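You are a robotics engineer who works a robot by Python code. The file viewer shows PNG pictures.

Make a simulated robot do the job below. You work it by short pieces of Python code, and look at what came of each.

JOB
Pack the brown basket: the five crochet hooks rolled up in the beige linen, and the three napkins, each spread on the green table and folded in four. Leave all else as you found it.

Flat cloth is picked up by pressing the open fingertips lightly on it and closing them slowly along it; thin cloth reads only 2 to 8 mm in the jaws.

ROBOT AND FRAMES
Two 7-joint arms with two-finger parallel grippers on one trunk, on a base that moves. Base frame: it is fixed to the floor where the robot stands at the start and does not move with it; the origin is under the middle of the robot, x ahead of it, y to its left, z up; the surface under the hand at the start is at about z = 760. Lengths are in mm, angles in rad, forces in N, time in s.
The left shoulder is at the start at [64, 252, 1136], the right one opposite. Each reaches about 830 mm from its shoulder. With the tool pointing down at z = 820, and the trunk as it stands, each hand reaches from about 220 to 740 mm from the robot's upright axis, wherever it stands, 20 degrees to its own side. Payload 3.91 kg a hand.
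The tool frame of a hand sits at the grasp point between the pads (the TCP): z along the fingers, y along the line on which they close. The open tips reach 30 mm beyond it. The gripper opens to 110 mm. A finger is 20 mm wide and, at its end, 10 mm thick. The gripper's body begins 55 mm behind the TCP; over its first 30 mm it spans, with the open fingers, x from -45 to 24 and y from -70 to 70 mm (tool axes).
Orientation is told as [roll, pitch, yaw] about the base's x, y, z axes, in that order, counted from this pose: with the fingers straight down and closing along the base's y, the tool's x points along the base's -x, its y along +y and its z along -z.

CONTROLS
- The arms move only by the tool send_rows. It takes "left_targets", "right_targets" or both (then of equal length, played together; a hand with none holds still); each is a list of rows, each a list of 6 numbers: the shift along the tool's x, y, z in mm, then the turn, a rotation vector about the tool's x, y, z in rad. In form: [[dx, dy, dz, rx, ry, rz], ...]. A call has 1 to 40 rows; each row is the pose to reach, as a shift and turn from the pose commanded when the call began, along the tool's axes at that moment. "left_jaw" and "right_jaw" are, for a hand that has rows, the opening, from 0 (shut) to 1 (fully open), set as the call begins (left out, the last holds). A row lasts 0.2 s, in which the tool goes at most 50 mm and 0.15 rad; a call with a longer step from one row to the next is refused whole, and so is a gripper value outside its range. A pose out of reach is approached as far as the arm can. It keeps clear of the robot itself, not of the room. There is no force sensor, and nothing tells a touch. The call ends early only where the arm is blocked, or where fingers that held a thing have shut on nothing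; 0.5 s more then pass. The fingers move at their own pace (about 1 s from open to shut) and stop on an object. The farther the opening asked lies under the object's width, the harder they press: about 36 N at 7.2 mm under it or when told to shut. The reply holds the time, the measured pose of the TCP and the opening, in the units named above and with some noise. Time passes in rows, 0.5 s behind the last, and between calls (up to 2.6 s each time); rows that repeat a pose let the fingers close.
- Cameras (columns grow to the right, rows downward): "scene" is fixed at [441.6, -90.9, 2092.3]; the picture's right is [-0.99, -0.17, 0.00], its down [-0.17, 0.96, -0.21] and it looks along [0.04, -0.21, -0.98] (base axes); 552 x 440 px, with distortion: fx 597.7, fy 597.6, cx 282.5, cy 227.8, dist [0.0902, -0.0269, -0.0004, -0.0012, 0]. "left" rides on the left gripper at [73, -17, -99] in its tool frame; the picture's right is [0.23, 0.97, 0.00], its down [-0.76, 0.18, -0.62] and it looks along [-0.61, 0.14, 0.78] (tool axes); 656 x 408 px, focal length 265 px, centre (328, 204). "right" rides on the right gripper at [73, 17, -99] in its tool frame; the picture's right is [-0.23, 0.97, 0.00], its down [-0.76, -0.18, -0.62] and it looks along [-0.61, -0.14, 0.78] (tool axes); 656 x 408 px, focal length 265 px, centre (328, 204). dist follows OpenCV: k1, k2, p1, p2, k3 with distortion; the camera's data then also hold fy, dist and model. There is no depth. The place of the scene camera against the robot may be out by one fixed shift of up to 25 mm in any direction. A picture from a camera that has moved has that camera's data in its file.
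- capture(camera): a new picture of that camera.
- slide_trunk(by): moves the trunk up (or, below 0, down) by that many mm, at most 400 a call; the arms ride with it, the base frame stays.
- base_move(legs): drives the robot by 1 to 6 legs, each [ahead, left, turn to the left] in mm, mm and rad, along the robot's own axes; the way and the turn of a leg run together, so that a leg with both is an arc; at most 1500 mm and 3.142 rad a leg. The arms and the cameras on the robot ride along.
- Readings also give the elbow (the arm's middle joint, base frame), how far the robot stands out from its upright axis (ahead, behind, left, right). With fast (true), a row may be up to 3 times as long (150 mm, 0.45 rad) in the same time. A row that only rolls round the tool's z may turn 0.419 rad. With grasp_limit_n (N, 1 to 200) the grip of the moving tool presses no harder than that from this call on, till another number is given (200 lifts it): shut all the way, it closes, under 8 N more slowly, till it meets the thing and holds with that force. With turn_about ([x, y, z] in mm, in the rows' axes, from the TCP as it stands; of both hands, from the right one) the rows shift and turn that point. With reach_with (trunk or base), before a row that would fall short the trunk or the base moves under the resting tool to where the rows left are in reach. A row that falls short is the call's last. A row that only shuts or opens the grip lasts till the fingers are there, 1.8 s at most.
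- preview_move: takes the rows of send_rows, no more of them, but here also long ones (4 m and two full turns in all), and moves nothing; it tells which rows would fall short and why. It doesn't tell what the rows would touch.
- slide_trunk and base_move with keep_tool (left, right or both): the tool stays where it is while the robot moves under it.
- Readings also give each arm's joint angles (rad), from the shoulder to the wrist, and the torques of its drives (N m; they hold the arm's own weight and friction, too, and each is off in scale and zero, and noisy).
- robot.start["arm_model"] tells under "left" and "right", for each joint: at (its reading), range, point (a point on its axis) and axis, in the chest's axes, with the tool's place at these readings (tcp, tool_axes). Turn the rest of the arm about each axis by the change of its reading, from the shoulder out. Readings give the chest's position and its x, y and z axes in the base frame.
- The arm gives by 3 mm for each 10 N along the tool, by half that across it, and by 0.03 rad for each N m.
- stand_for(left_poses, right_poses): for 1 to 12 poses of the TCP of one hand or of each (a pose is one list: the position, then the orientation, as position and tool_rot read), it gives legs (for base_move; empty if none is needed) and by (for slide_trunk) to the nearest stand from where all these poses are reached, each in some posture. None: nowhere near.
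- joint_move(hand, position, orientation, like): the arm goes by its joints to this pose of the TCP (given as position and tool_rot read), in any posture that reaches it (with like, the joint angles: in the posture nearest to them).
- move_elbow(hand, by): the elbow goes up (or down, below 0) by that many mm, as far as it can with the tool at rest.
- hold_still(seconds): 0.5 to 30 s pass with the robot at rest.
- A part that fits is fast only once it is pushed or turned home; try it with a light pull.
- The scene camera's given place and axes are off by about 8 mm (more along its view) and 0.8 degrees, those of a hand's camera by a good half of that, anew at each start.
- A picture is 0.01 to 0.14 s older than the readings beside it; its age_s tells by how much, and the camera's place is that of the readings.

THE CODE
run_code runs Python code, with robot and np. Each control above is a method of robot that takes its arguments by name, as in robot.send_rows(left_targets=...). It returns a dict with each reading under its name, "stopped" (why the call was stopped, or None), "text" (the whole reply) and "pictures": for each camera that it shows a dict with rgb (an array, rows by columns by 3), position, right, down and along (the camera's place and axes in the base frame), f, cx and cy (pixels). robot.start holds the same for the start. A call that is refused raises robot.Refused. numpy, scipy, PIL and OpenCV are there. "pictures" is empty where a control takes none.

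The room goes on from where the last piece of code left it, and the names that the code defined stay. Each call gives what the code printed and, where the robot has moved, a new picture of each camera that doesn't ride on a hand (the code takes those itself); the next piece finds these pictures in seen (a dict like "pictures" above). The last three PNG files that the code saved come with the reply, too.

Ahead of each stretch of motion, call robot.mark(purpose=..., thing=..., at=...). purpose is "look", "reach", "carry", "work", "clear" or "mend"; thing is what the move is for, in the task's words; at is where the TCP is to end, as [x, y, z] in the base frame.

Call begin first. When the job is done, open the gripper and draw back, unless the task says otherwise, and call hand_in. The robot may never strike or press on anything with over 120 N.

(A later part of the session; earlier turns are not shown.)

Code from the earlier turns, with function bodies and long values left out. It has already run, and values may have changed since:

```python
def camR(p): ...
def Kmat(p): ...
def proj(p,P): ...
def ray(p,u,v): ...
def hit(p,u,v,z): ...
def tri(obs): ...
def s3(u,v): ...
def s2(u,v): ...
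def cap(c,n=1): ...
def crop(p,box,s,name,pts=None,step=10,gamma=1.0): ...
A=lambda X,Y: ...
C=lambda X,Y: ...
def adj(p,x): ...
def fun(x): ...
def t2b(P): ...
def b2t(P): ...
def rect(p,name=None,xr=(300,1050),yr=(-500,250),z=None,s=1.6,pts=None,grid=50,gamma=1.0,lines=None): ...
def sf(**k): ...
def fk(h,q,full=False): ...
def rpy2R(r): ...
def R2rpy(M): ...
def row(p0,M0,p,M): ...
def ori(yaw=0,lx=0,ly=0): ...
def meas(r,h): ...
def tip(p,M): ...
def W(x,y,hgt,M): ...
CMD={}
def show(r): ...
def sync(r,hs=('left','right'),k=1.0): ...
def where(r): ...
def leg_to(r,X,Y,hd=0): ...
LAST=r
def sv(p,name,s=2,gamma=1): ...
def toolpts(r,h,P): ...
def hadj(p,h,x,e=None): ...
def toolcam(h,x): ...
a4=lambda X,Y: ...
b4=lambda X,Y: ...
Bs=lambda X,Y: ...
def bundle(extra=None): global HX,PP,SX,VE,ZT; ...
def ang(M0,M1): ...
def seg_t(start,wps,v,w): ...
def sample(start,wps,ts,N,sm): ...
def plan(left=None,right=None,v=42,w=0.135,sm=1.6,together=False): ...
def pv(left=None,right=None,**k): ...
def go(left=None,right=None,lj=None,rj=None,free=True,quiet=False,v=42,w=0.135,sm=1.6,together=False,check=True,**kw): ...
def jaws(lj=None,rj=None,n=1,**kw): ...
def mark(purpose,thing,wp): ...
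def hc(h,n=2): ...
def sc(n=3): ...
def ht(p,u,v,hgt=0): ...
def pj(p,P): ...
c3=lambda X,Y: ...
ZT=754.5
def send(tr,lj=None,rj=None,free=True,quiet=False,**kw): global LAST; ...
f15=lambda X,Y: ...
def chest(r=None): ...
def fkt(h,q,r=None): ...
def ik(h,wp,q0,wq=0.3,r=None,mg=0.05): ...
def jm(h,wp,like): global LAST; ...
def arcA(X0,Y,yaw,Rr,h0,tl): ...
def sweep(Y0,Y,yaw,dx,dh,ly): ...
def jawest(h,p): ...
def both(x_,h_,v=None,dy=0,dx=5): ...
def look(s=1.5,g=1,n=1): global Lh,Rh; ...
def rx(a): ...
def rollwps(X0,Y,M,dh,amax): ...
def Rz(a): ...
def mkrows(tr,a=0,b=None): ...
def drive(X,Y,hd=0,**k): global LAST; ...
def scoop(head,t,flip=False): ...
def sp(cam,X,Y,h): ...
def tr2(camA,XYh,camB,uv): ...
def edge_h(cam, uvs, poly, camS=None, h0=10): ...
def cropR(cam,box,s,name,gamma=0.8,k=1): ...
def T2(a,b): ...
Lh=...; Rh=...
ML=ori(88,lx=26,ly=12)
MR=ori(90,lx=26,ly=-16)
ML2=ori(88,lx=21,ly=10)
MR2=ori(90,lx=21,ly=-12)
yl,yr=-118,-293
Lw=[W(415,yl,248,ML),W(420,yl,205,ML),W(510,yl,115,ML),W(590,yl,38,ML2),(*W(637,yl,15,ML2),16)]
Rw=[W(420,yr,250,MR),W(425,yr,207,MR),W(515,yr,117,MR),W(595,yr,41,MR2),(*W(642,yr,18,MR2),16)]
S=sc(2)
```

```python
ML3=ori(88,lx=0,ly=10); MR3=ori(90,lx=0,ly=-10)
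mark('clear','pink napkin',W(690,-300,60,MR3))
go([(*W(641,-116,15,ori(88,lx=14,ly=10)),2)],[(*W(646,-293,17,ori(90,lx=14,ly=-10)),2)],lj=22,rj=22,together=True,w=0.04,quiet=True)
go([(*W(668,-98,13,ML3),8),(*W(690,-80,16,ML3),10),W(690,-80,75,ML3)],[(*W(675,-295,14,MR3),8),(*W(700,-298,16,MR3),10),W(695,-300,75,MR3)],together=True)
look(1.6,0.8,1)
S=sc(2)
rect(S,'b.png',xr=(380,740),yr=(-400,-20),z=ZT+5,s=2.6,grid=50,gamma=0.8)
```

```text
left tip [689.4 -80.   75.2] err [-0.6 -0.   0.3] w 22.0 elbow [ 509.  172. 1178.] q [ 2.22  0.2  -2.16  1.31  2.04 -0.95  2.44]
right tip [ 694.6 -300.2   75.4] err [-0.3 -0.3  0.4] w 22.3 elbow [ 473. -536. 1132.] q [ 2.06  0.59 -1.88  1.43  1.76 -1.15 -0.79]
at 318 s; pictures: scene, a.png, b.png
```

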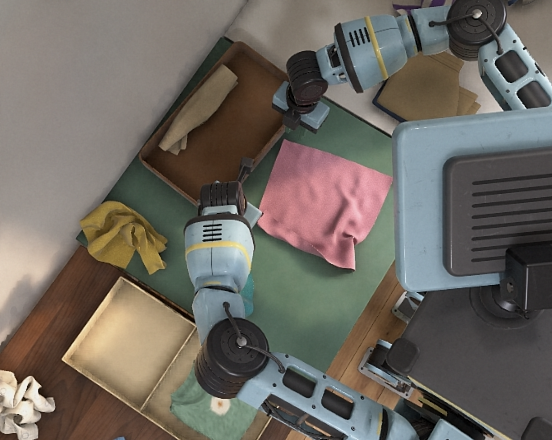

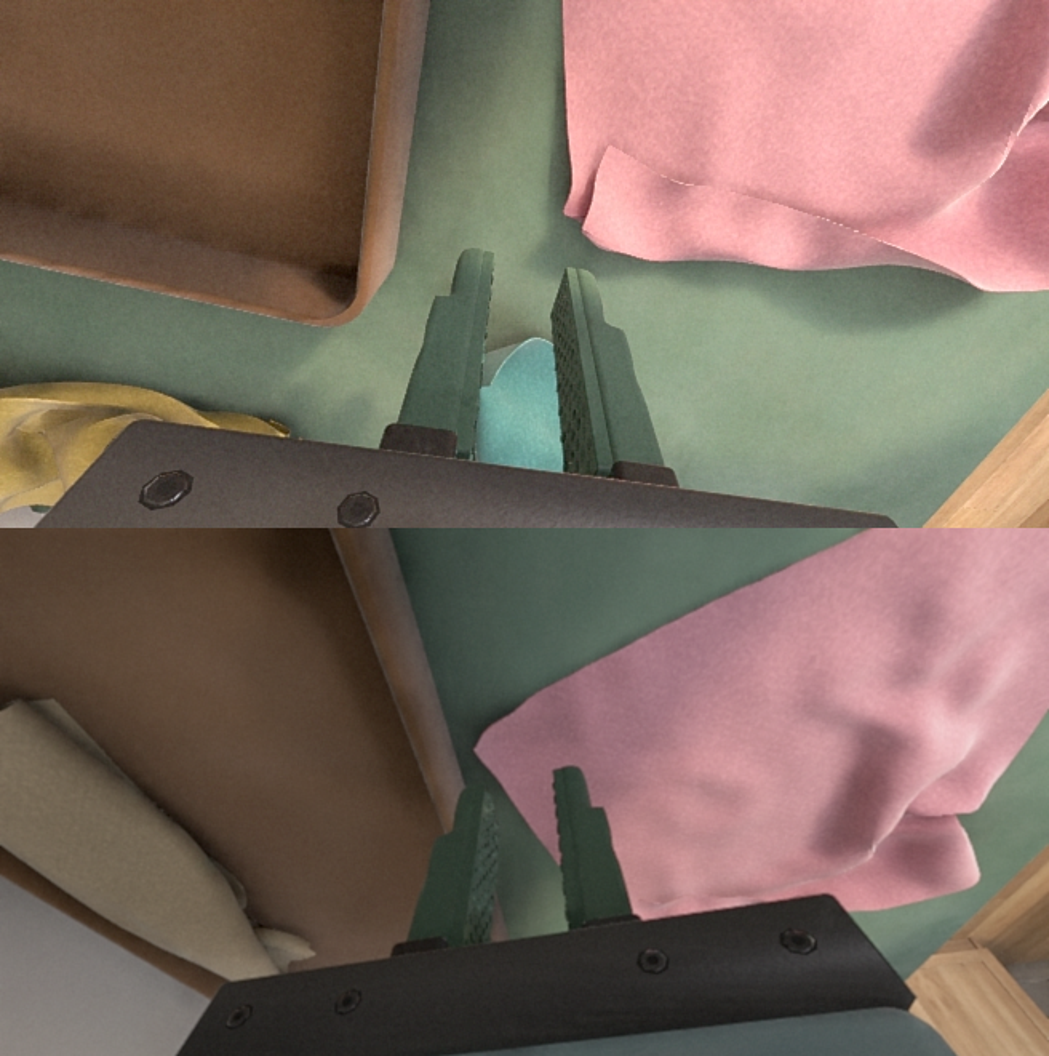

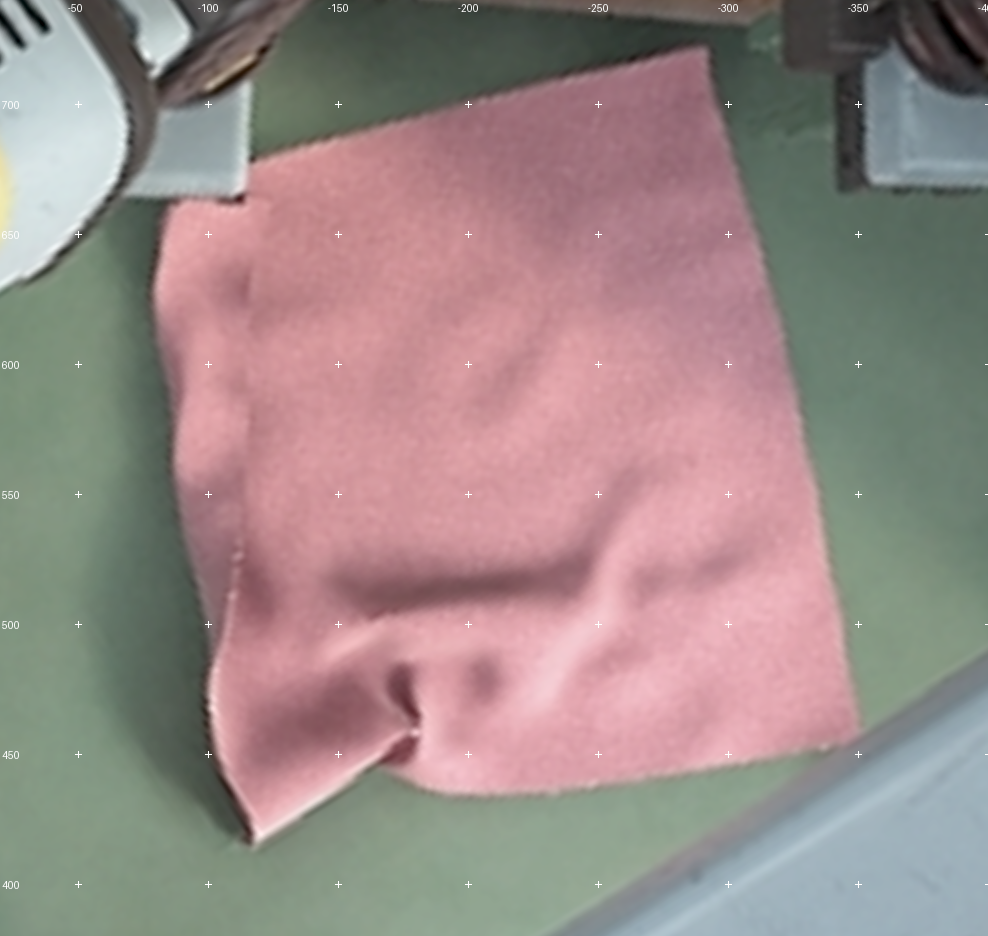

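```python
print('A',[ht(Lh,381,92,h) for h in (10,20,30,40)])
for uv in [(430,114),(500,133),(560,155),(610,178)]:
    pass
edge_h(Lh,[(381,92),(430,114),(500,133),(560,155),(610,178)],[(665,-122),(640,-117),(600,-115),(560,-114),(525,-111),(490,-103),(460,-102),(440,-107),(415,-118)],h0=5)
print('D',tr2(S,[415,-118,5],Rh,(612,215)))
print('pucker',tr2(S,[460,-181,5],Rh,(597,179)))
print('B',tr2(S,[722,-292,5],Rh,(296,137)))
```

```text
A [array([ 657.99, -121.82,   10.  ]), array([ 660.27, -122.42,   20.  ]), array([ 662.55, -123.02,   30.  ]), array([ 664.83, -123.62,   40.  ])]
(381, 92) (array([ 655.5, -121.1,   -1. ]), np.float64(0.1))
(430, 114) (array([ 620.9, -114.5,   13.7]), np.float64(0.1))
(500, 133) (array([ 570.8, -111.6,   21.2]), np.float64(0.1))
(560, 155) (array([ 532.6, -106.7,   35.1]), np.float64(0.0))
(610, 178) (array([487.8, -97.8,  36.4]), np.float64(0.0))
D (array([ 415.7, -115.1,   19.6]), array([0.5, 0.5]))
pucker (array([ 459.7, -178.3,   17.4]), array([0.1, 0.1]))
B (array([ 719.6, -288.4,   17. ]), array([0.2, 0.2]))
at 318 s; pictures: none, as the robot has not moved
```

```python
MLo=ori(-90,ly=10)
Mp1=ori(102.5); Mp2=ori(90)
Lw=[W(640,-90,85,ori(30,ly=8)),W(570,-115,80,ori(-30,ly=8)),W(520,-150,55,MLo)]
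Rw=[W(640,-275,60,ori(96,ly=-5)),W(592,-254,30,Mp1),(*W(592,-254,6,Mp1),6)]
pv(Lw,Rw)
mark('reach','pink napkin',Rw[-1])
go(Lw,Rw,lj=0,rj=56,grasp_limit_n=25)
```

```text
25 rows: every row is in reach
left tip [ 519.4 -150.5   54.8] err [-0.6 -0.5 -0.2] w 0.0 elbow [ 511.  162. 1167.] q [ 2.17  0.18 -2.06  1.86  1.56 -0.92  0.08]
right tip [ 592.1 -253.8    8.1] err [0.1 0.1 2.1] w 56.1 elbow [ 486. -509. 1120.] q [ 2.03  0.5  -2.03  1.76  1.47 -1.12 -0.5 ]
at 323 s; pictures: scene
```

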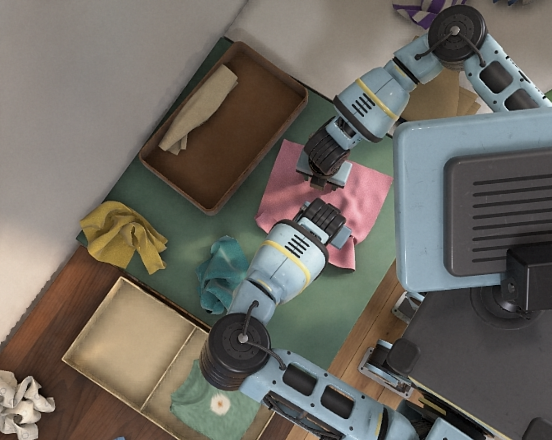

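```python
mark('work','pink napkin',W(566,-275,6,Mp2))
go([W(520,-152,40,MLo)],[(*W(566,-275,6.3,Mp2),5)],w=0.04)
look(1.6,0.8,1)
S=sc(2)
rect(S,'b.png',xr=(380,740),yr=(-400,-20),z=ZT+5,s=2.6,grid=50,gamma=0.8)
```

```text
left tip [ 519.7 -151.8   40. ] err [-0.3  0.2 -0. ] w 0.0 elbow [ 513.  158. 1157.] q [ 2.14  0.16 -2.07  1.84  1.53 -0.91  0.09]
right tip [ 566.2 -274.3    7.7] err [0.  0.7 1.4] w 56.3 elbow [ 473. -535. 1120.] q [ 2.03  0.58 -2.04  1.88  1.4  -1.12 -0.23]
at 325 s; pictures: scene, a.png, b.png
```

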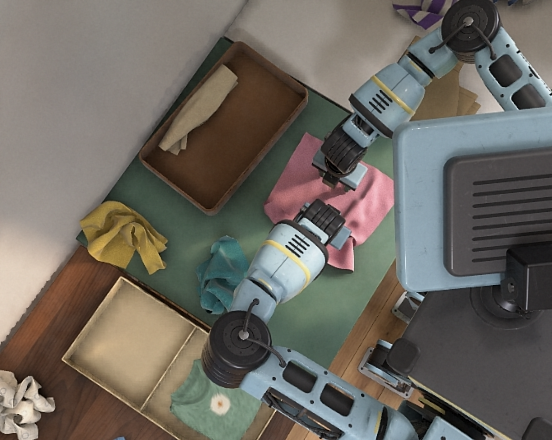

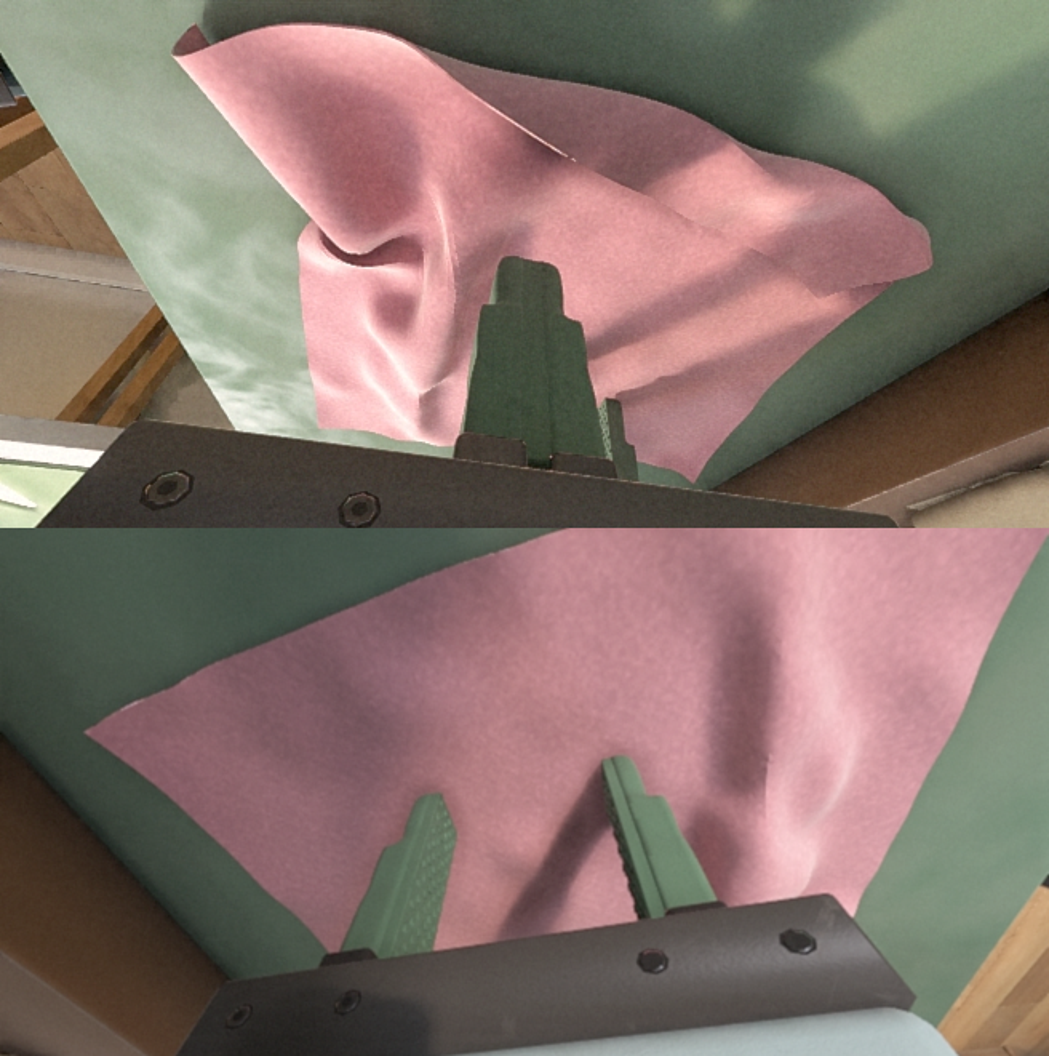

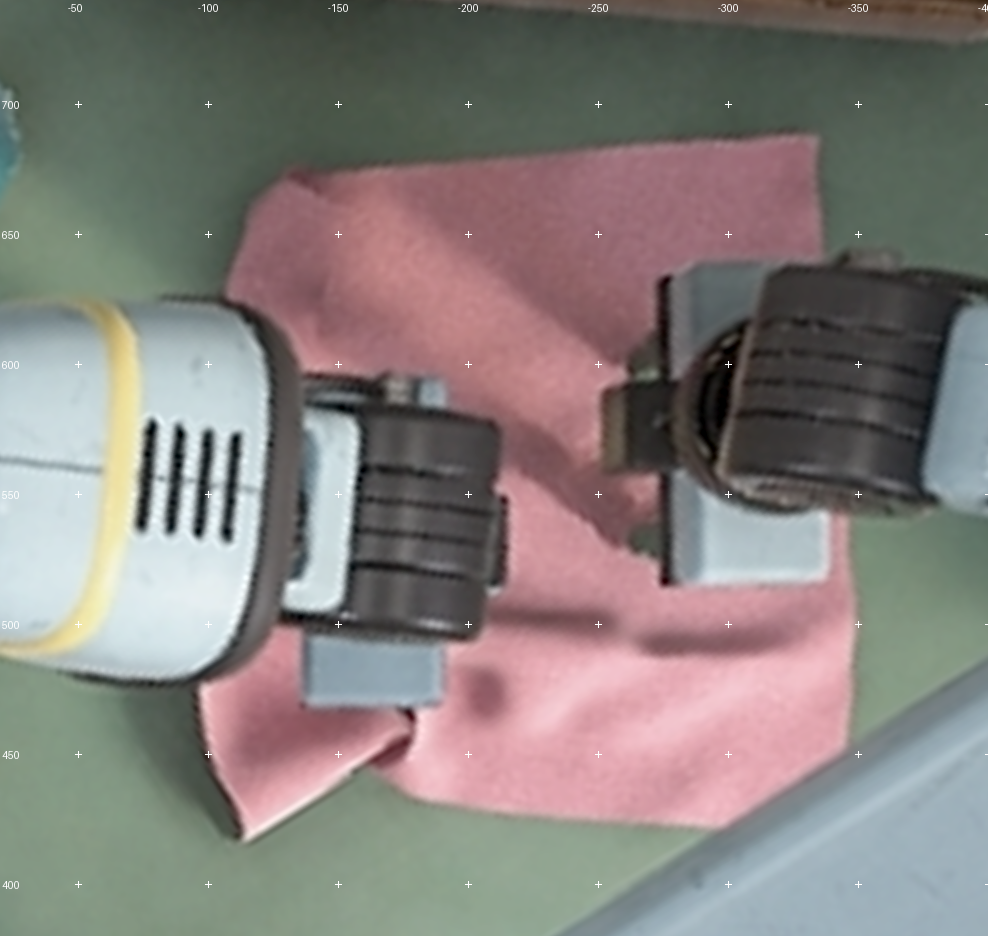

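```python
MLs=ori(-90,ly=4)
mark('work','pink napkin',W(470,-70,8,MLs))
go(left=[(*W(512,-158,14,MLs),14),(*W(505,-145,8,MLs),8),(*W(470,-72,8,MLs),9)])
look(1.6,0.8,1)
S=sc(2)
rect(S,'b.png',xr=(360,740),yr=(-400,-20),z=ZT+5,s=2.6,grid=50,gamma=0.8)
```

```text
left tip [469.5 -72.5   8.7] err [-0.5 -0.4  0.7] w 0.0 elbow [ 507.  193. 1161.] q [ 2.17  0.26 -2.22  2.08  1.34 -0.9   0.28]
right tip [ 566.1 -274.4    7.7] err [-0.   0.6  1.4] w 56.3 elbow [ 473. -535. 1120.] q [ 2.03  0.58 -2.04  1.88  1.4  -1.12 -0.23]
at 329 s; pictures: scene, a.png, b.png
```

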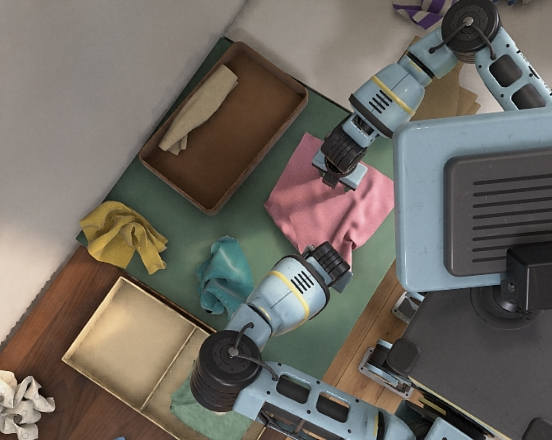

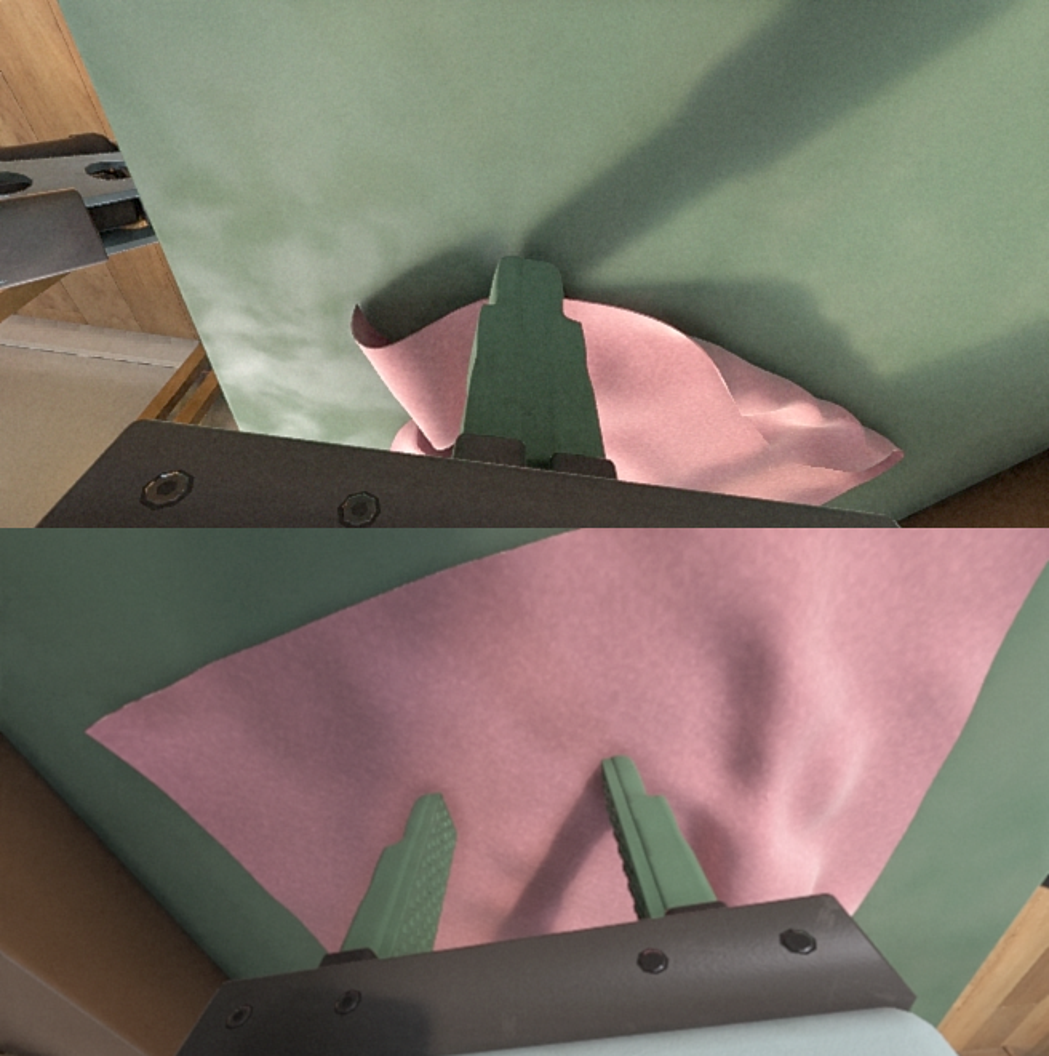

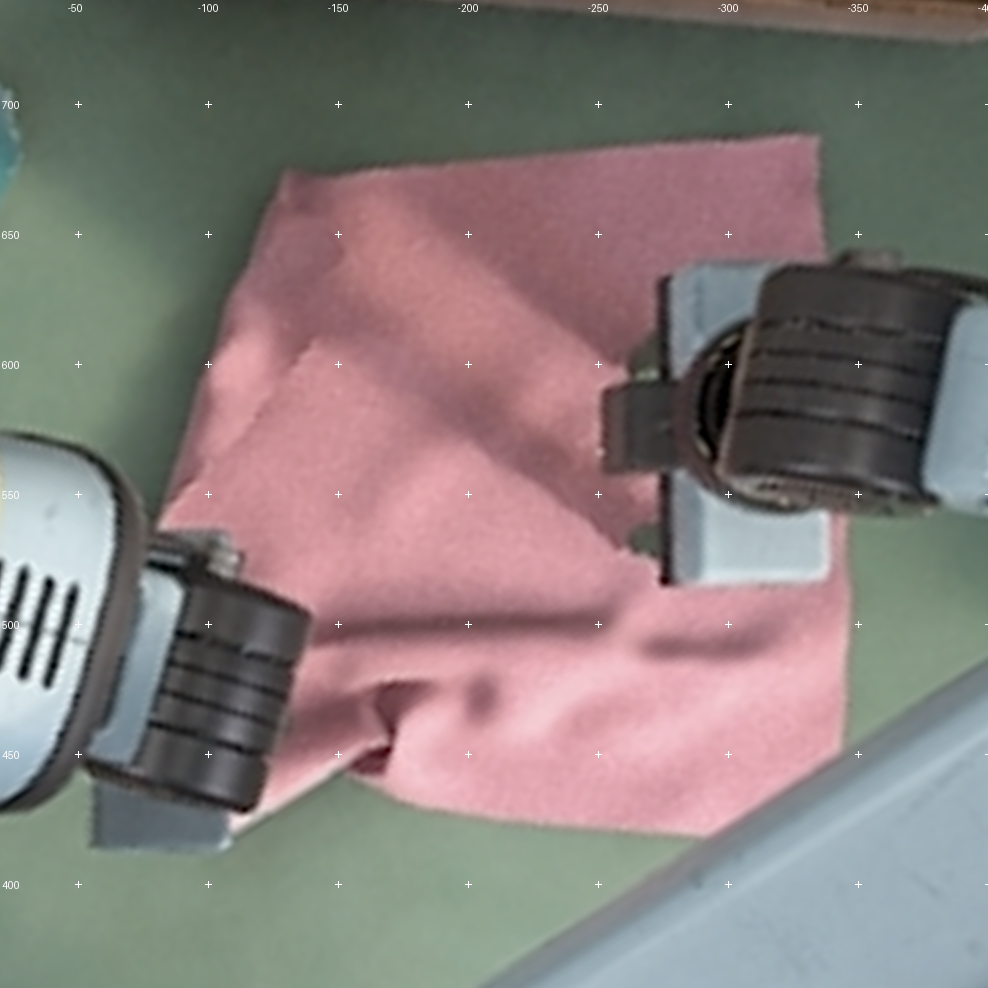

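```python
mark('work','pink napkin',W(645,-48,8,MLs))
go(left=[W(490,-75,45,MLs),W(600,-155,40,ori(-90,ly=10)),(*W(626,-165,8,ori(-90,ly=8)),12),(*W(634,-110,7.5,MLs),9),(*W(642,-52,7.5,MLs),9),W(625,-52,45,MLs)],lj=24)
look(1.6,0.8,1)
S=sc(2)
rect(S,'b.png',xr=(360,740),yr=(-400,-20),z=ZT+5,s=2.6,grid=50,gamma=0.8)
```

```text
left tip [623.9 -52.6  45.5] err [-1.2 -0.6  0.5] w 23.9 elbow [ 503.  209. 1162.] q [ 2.17  0.32 -2.11  1.61  1.71 -1.   -0.36]
right tip [ 566.  -274.6    7.7] err [-0.2  0.4  1.4] w 56.3 elbow [ 473. -535. 1119.] q [ 2.03  0.59 -2.04  1.88  1.4  -1.12 -0.23]
at 334 s; pictures: scene, a.png, b.png
```

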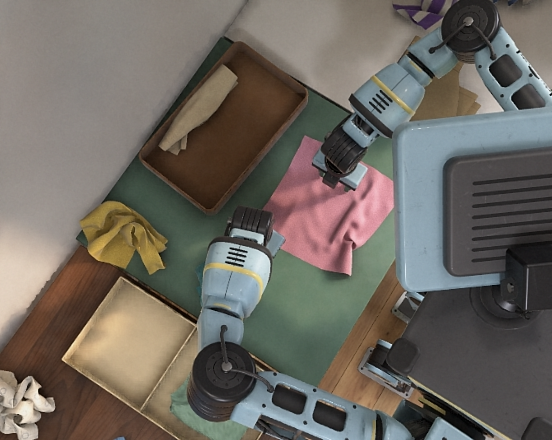

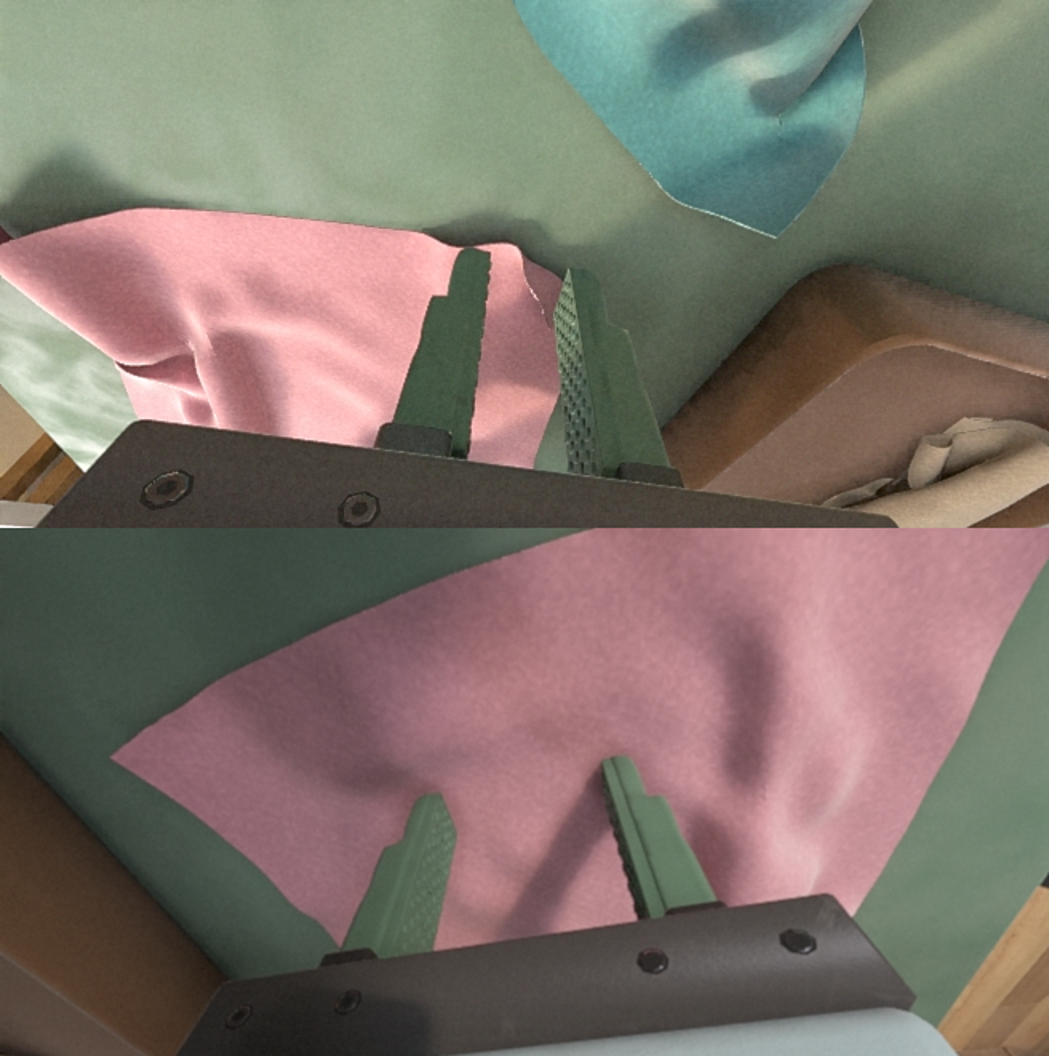

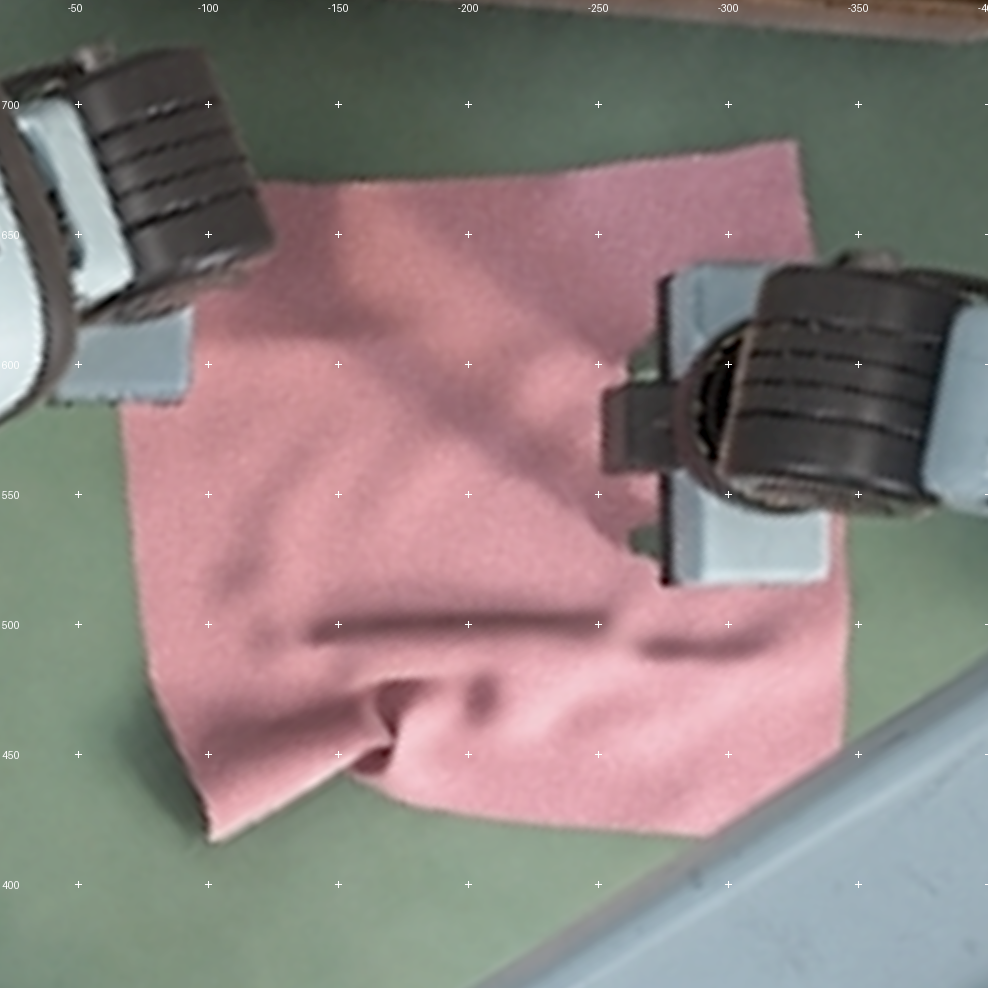

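```python
crop(Lh,(250,120,400,300),5,'a.png',gamma=0.9)
rect(Lh,'b.png',xr=(380,720),yr=(-230,-20),z=ZT+3,s=3,grid=20,gamma=1.0)
crop(Lh,(0,90,200,280),5,'c.png',gamma=1.1)
```

```text
at 334 s; pictures: a.png, b.png, c.png
```

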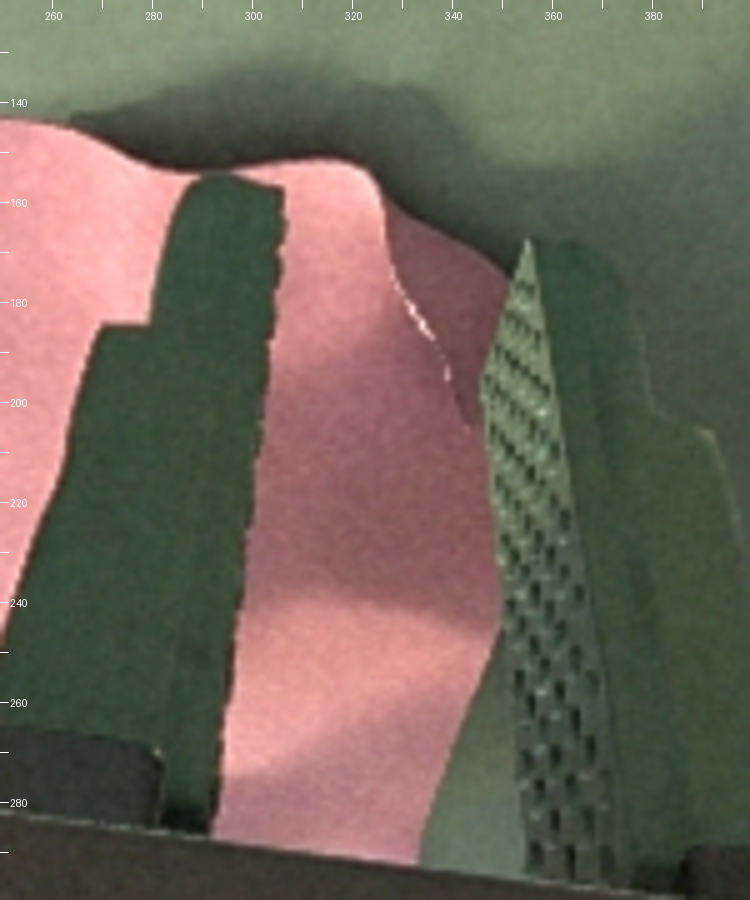

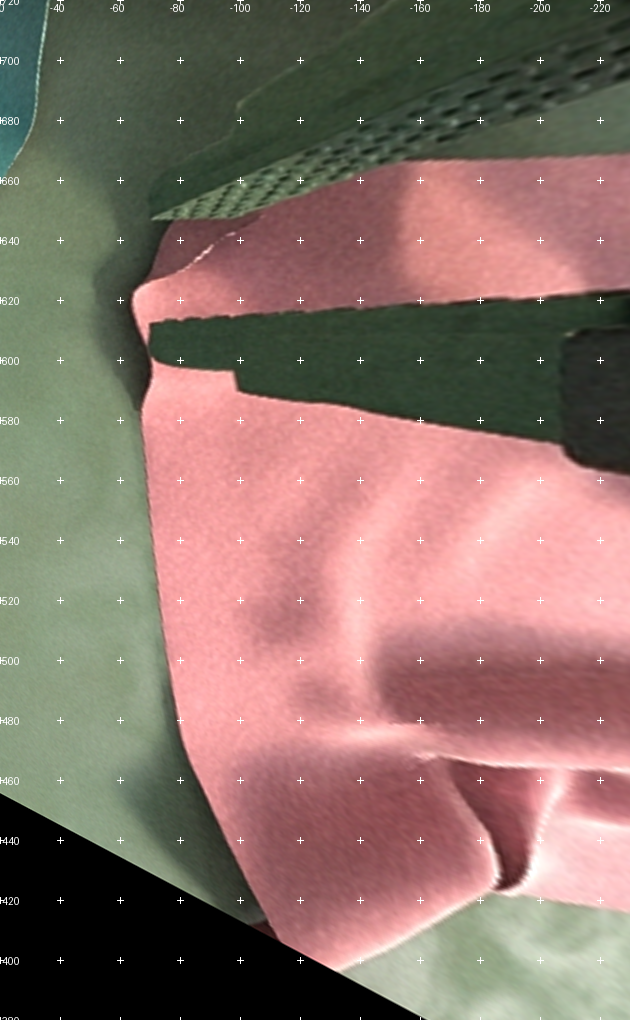

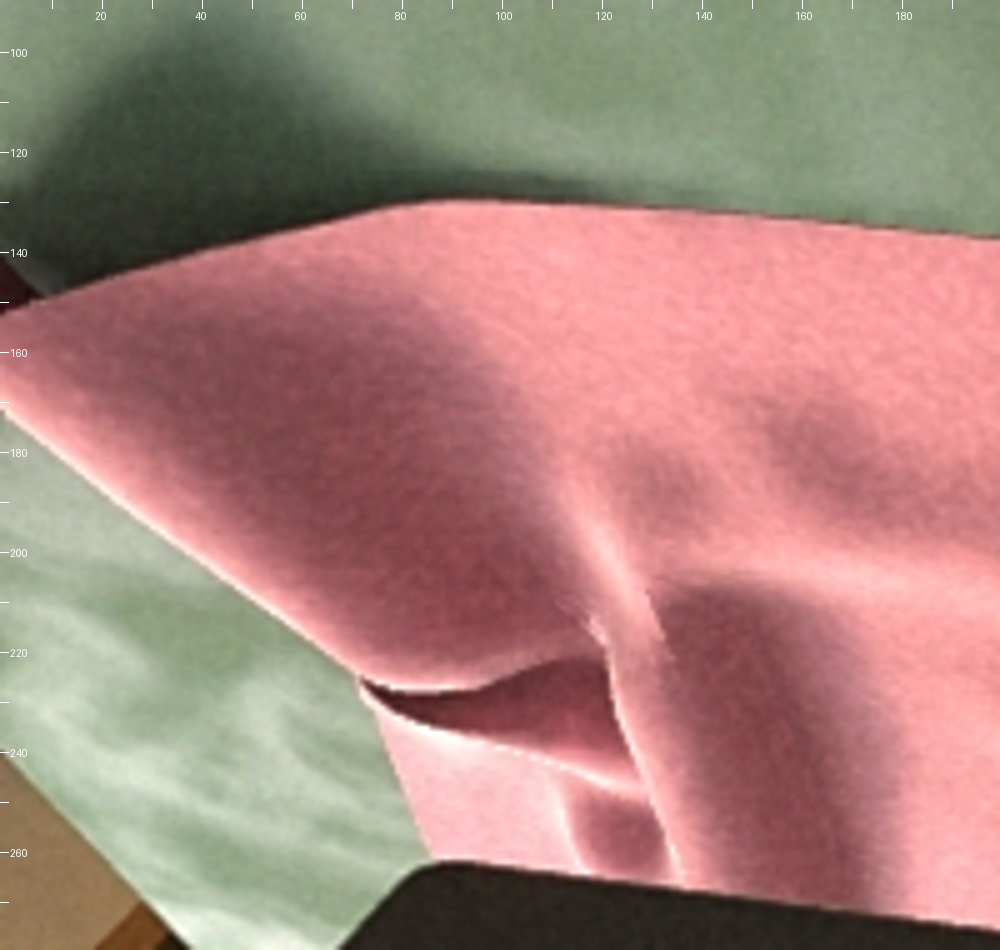

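```python
MLd=ori(-125,ly=4)
mark('work','pink napkin',W(690,-52,7,MLd))
go(left=[W(615,-100,40,ori(-105,ly=4)),(*W(618,-122,7.5,MLd),12),(*W(650,-88,7,MLd),8),(*W(684,-52,7,MLd),8),W(660,-55,55,ori(-115,ly=4))],lj=0,quiet=True)
MD=Rz(28)@ori(-90,ly=30)
mark('reach','pink napkin',W(420,-95,45,MD))
go(left=[W(520,-70,65,ori(-85,ly=18)),W(412,-72,45,MD)],lj=40)
look(1.6,0.8,1)
S=sc(2)
rect(S,'b.png',xr=(360,740),yr=(-400,-20),z=ZT+5,s=2.6,grid=50,gamma=0.8)
```

```text
left tip [412.9 -72.9  44.1] err [ 1.  -0.9 -0.9] w 40.0 elbow [ 456.  307. 1071.] q [ 1.86  0.64 -2.07  2.51  0.52 -1.06  1.06]
right tip [ 566.  -274.6    7.7] err [-0.2  0.4  1.4] w 56.3 elbow [ 474. -535. 1119.] q [ 2.03  0.58 -2.04  1.88  1.4  -1.12 -0.23]
at 341 s; pictures: scene, a.png, b.png
```

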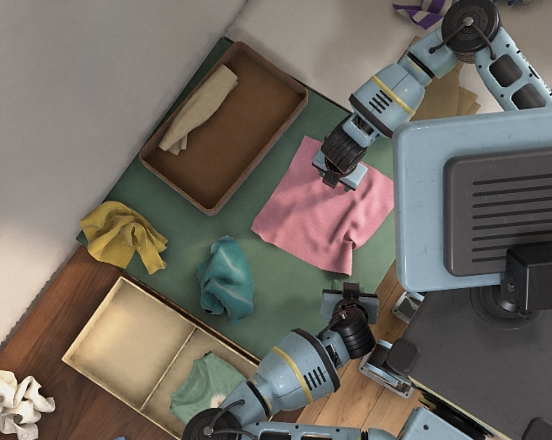

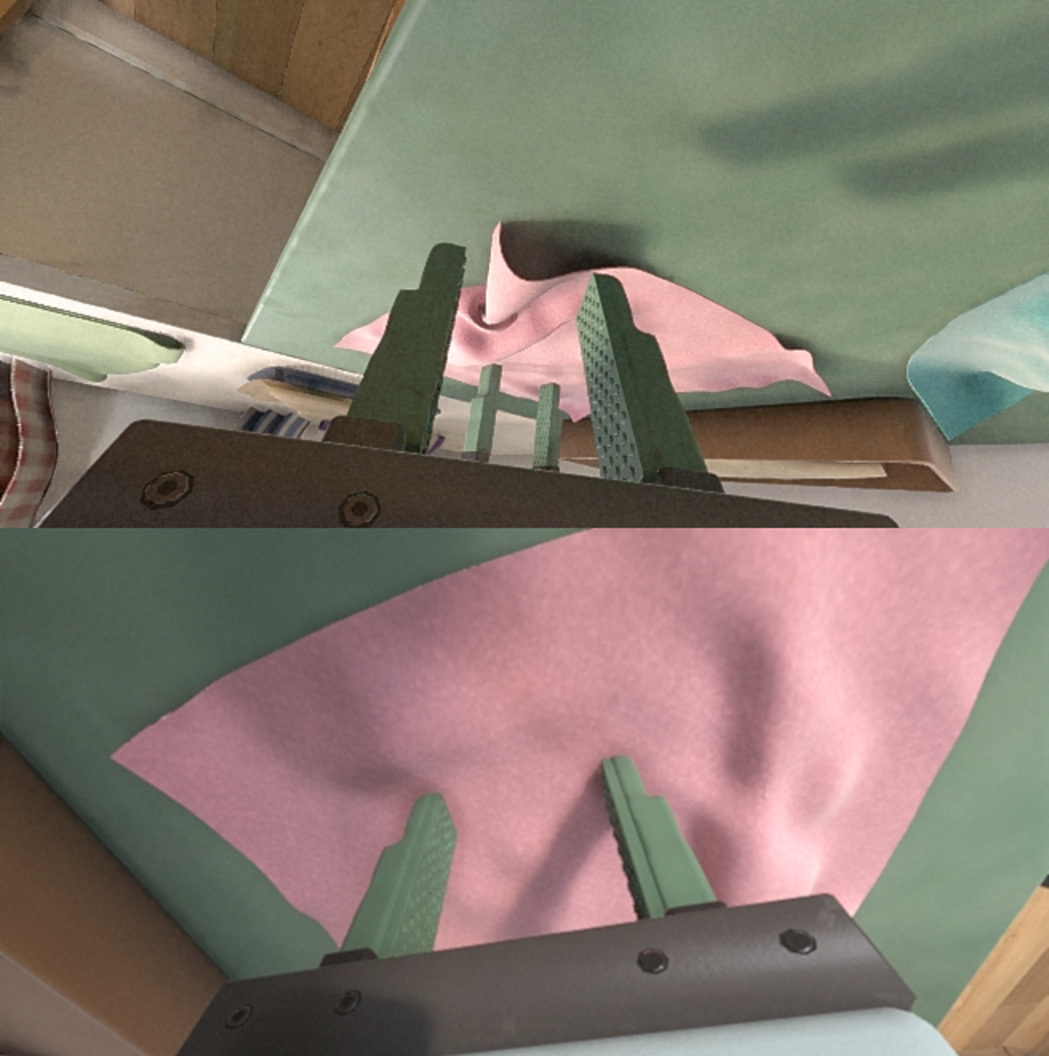

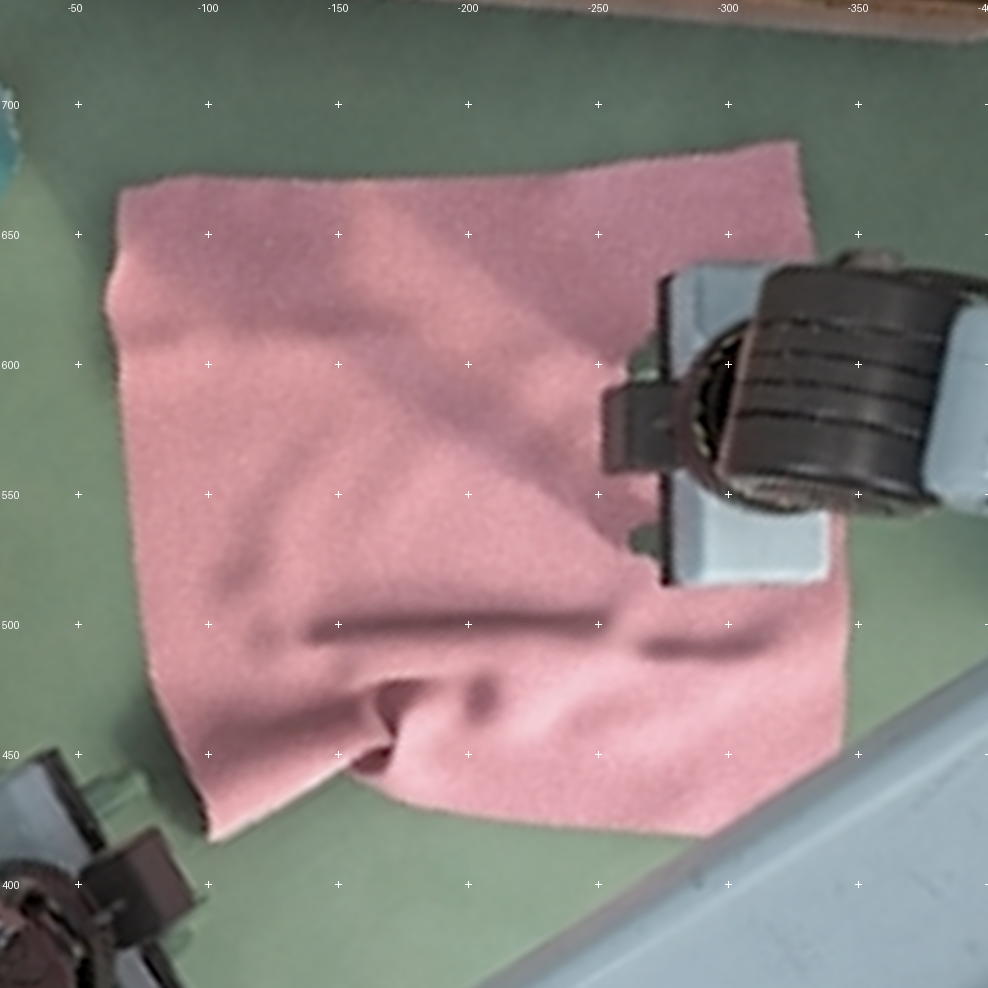

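```python
crop(Lh,(270,120,410,240),7,'a.png',gamma=1.0)
print([ht(Lh,312,139,h) for h in (0,3,6)])
print([ht(Lh,304,199,h) for h in (0,3,6,15)])
print([ht(Lh,328,174,h) for h in (15,20,25,30)])
print(tr2(S,[417,-101,5],Lh,(318,166)),tr2(S,[417,-101,5],Lh,(312,139)))
```

```text
[array([ 418.38, -105.48,    0.  ]), array([ 416.27, -101.8 ,    3.  ]), array([414.16, -98.13,   6.  ])]
[array([ 474.74, -199.4 ,    0.  ]), array([ 471.08, -193.14,    3.  ]), array([ 467.42, -186.88,    6.  ]), array([ 456.44, -168.11,   15.  ])]
[array([ 441.06, -113.17,   15.  ]), array([ 435.78, -105.65,   20.  ]), array([430.49, -98.14,  25.  ]), array([425.21, -90.62,  30.  ])]
(array([418.8, -96.7,  24.8]), array([1.8, 1.8])) (array([ 416.6, -101.6,    2.9]), array([0.4, 0.4]))
at 341 s; pictures: a.png
```

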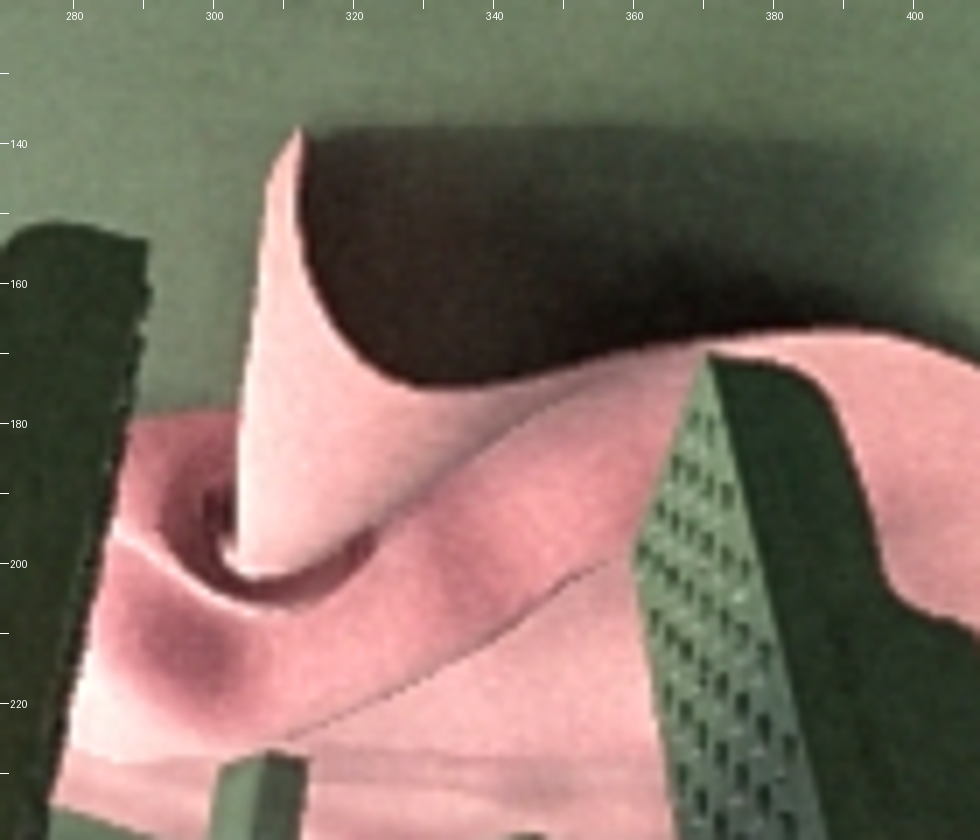

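```python
MD=Rz(28)@ori(-90,ly=44)
e=np.array([0.47,-0.88]); n=np.array([0.88,0.47]); D=np.array([416.5,-102.])
wp=W(*(D+9*e+2*n),12,MD)
mark('reach','pink napkin',wp)
go(left=[W(*(D-22*e+2*n),16,MD),(*wp,7)],lj=20,quiet=True)
look(1.6,0.8,1)
crop(Lh,(270,110,410,240),6,'b.png',gamma=1.0)
```

```text
at 343 s; pictures: scene, a.png, b.png
```

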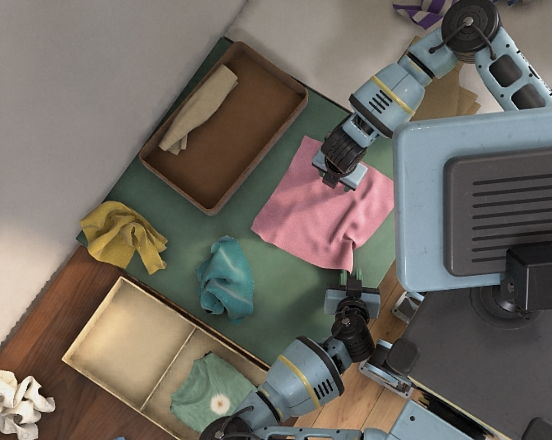

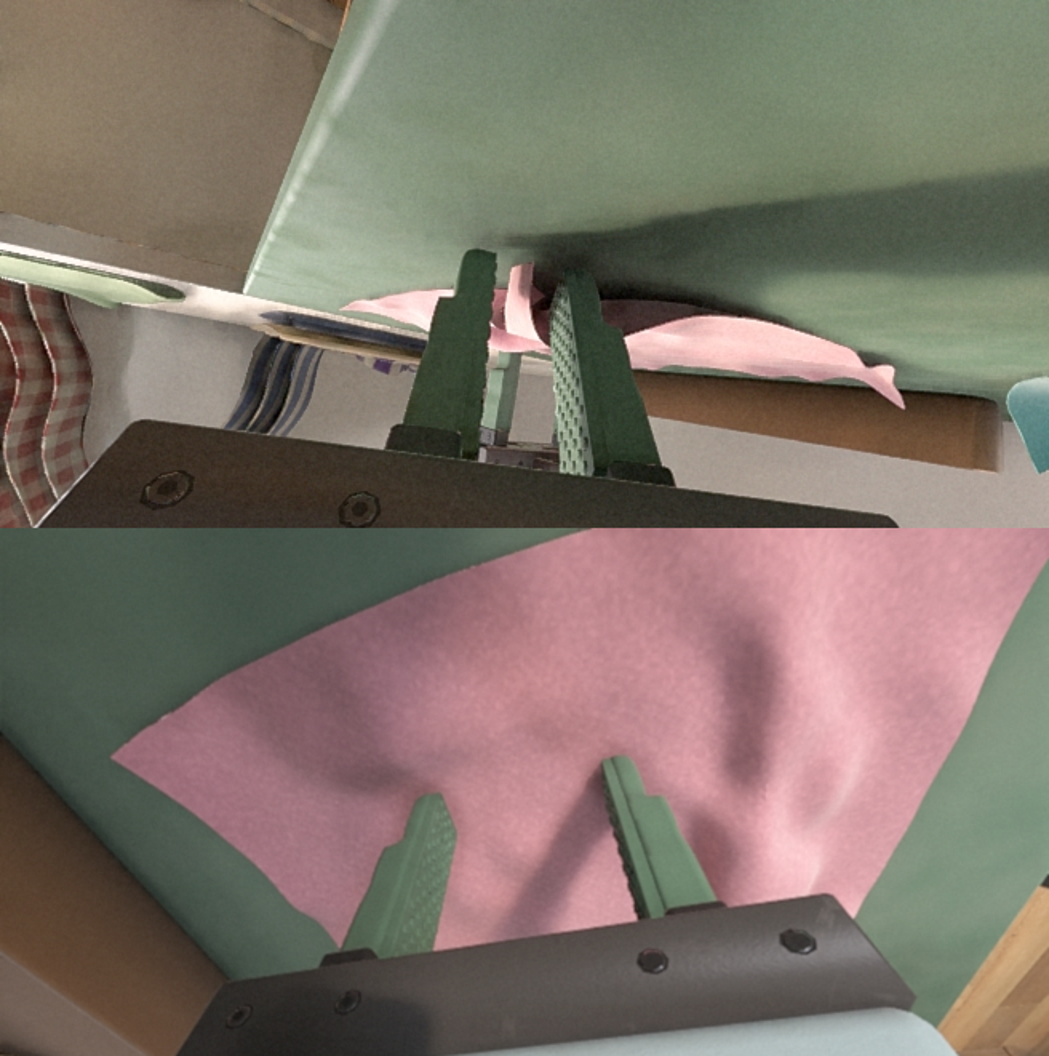

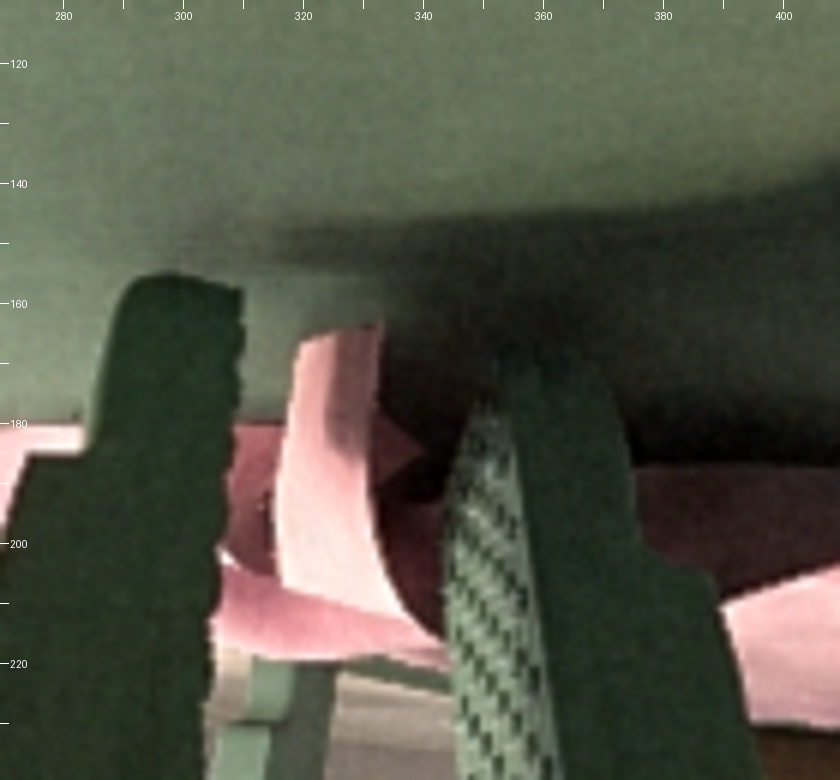

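```python
S=sc(3)
rect(S,'b.png',xr=(380,500),yr=(-200,-50),z=ZT+15,s=6,grid=20,gamma=0.8)
print([ht(Lh,333,163,h) for h in (2,4,6)])
print(tip(*CMD['left']))
```

```text
[array([ 426.74, -113.94,    2.  ]), array([ 423.02, -108.67,    4.  ]), array([ 419.3 , -103.39,    6.  ])]
[ 422.49 -108.98  766.5 ]
at 343 s; pictures: b.png
```

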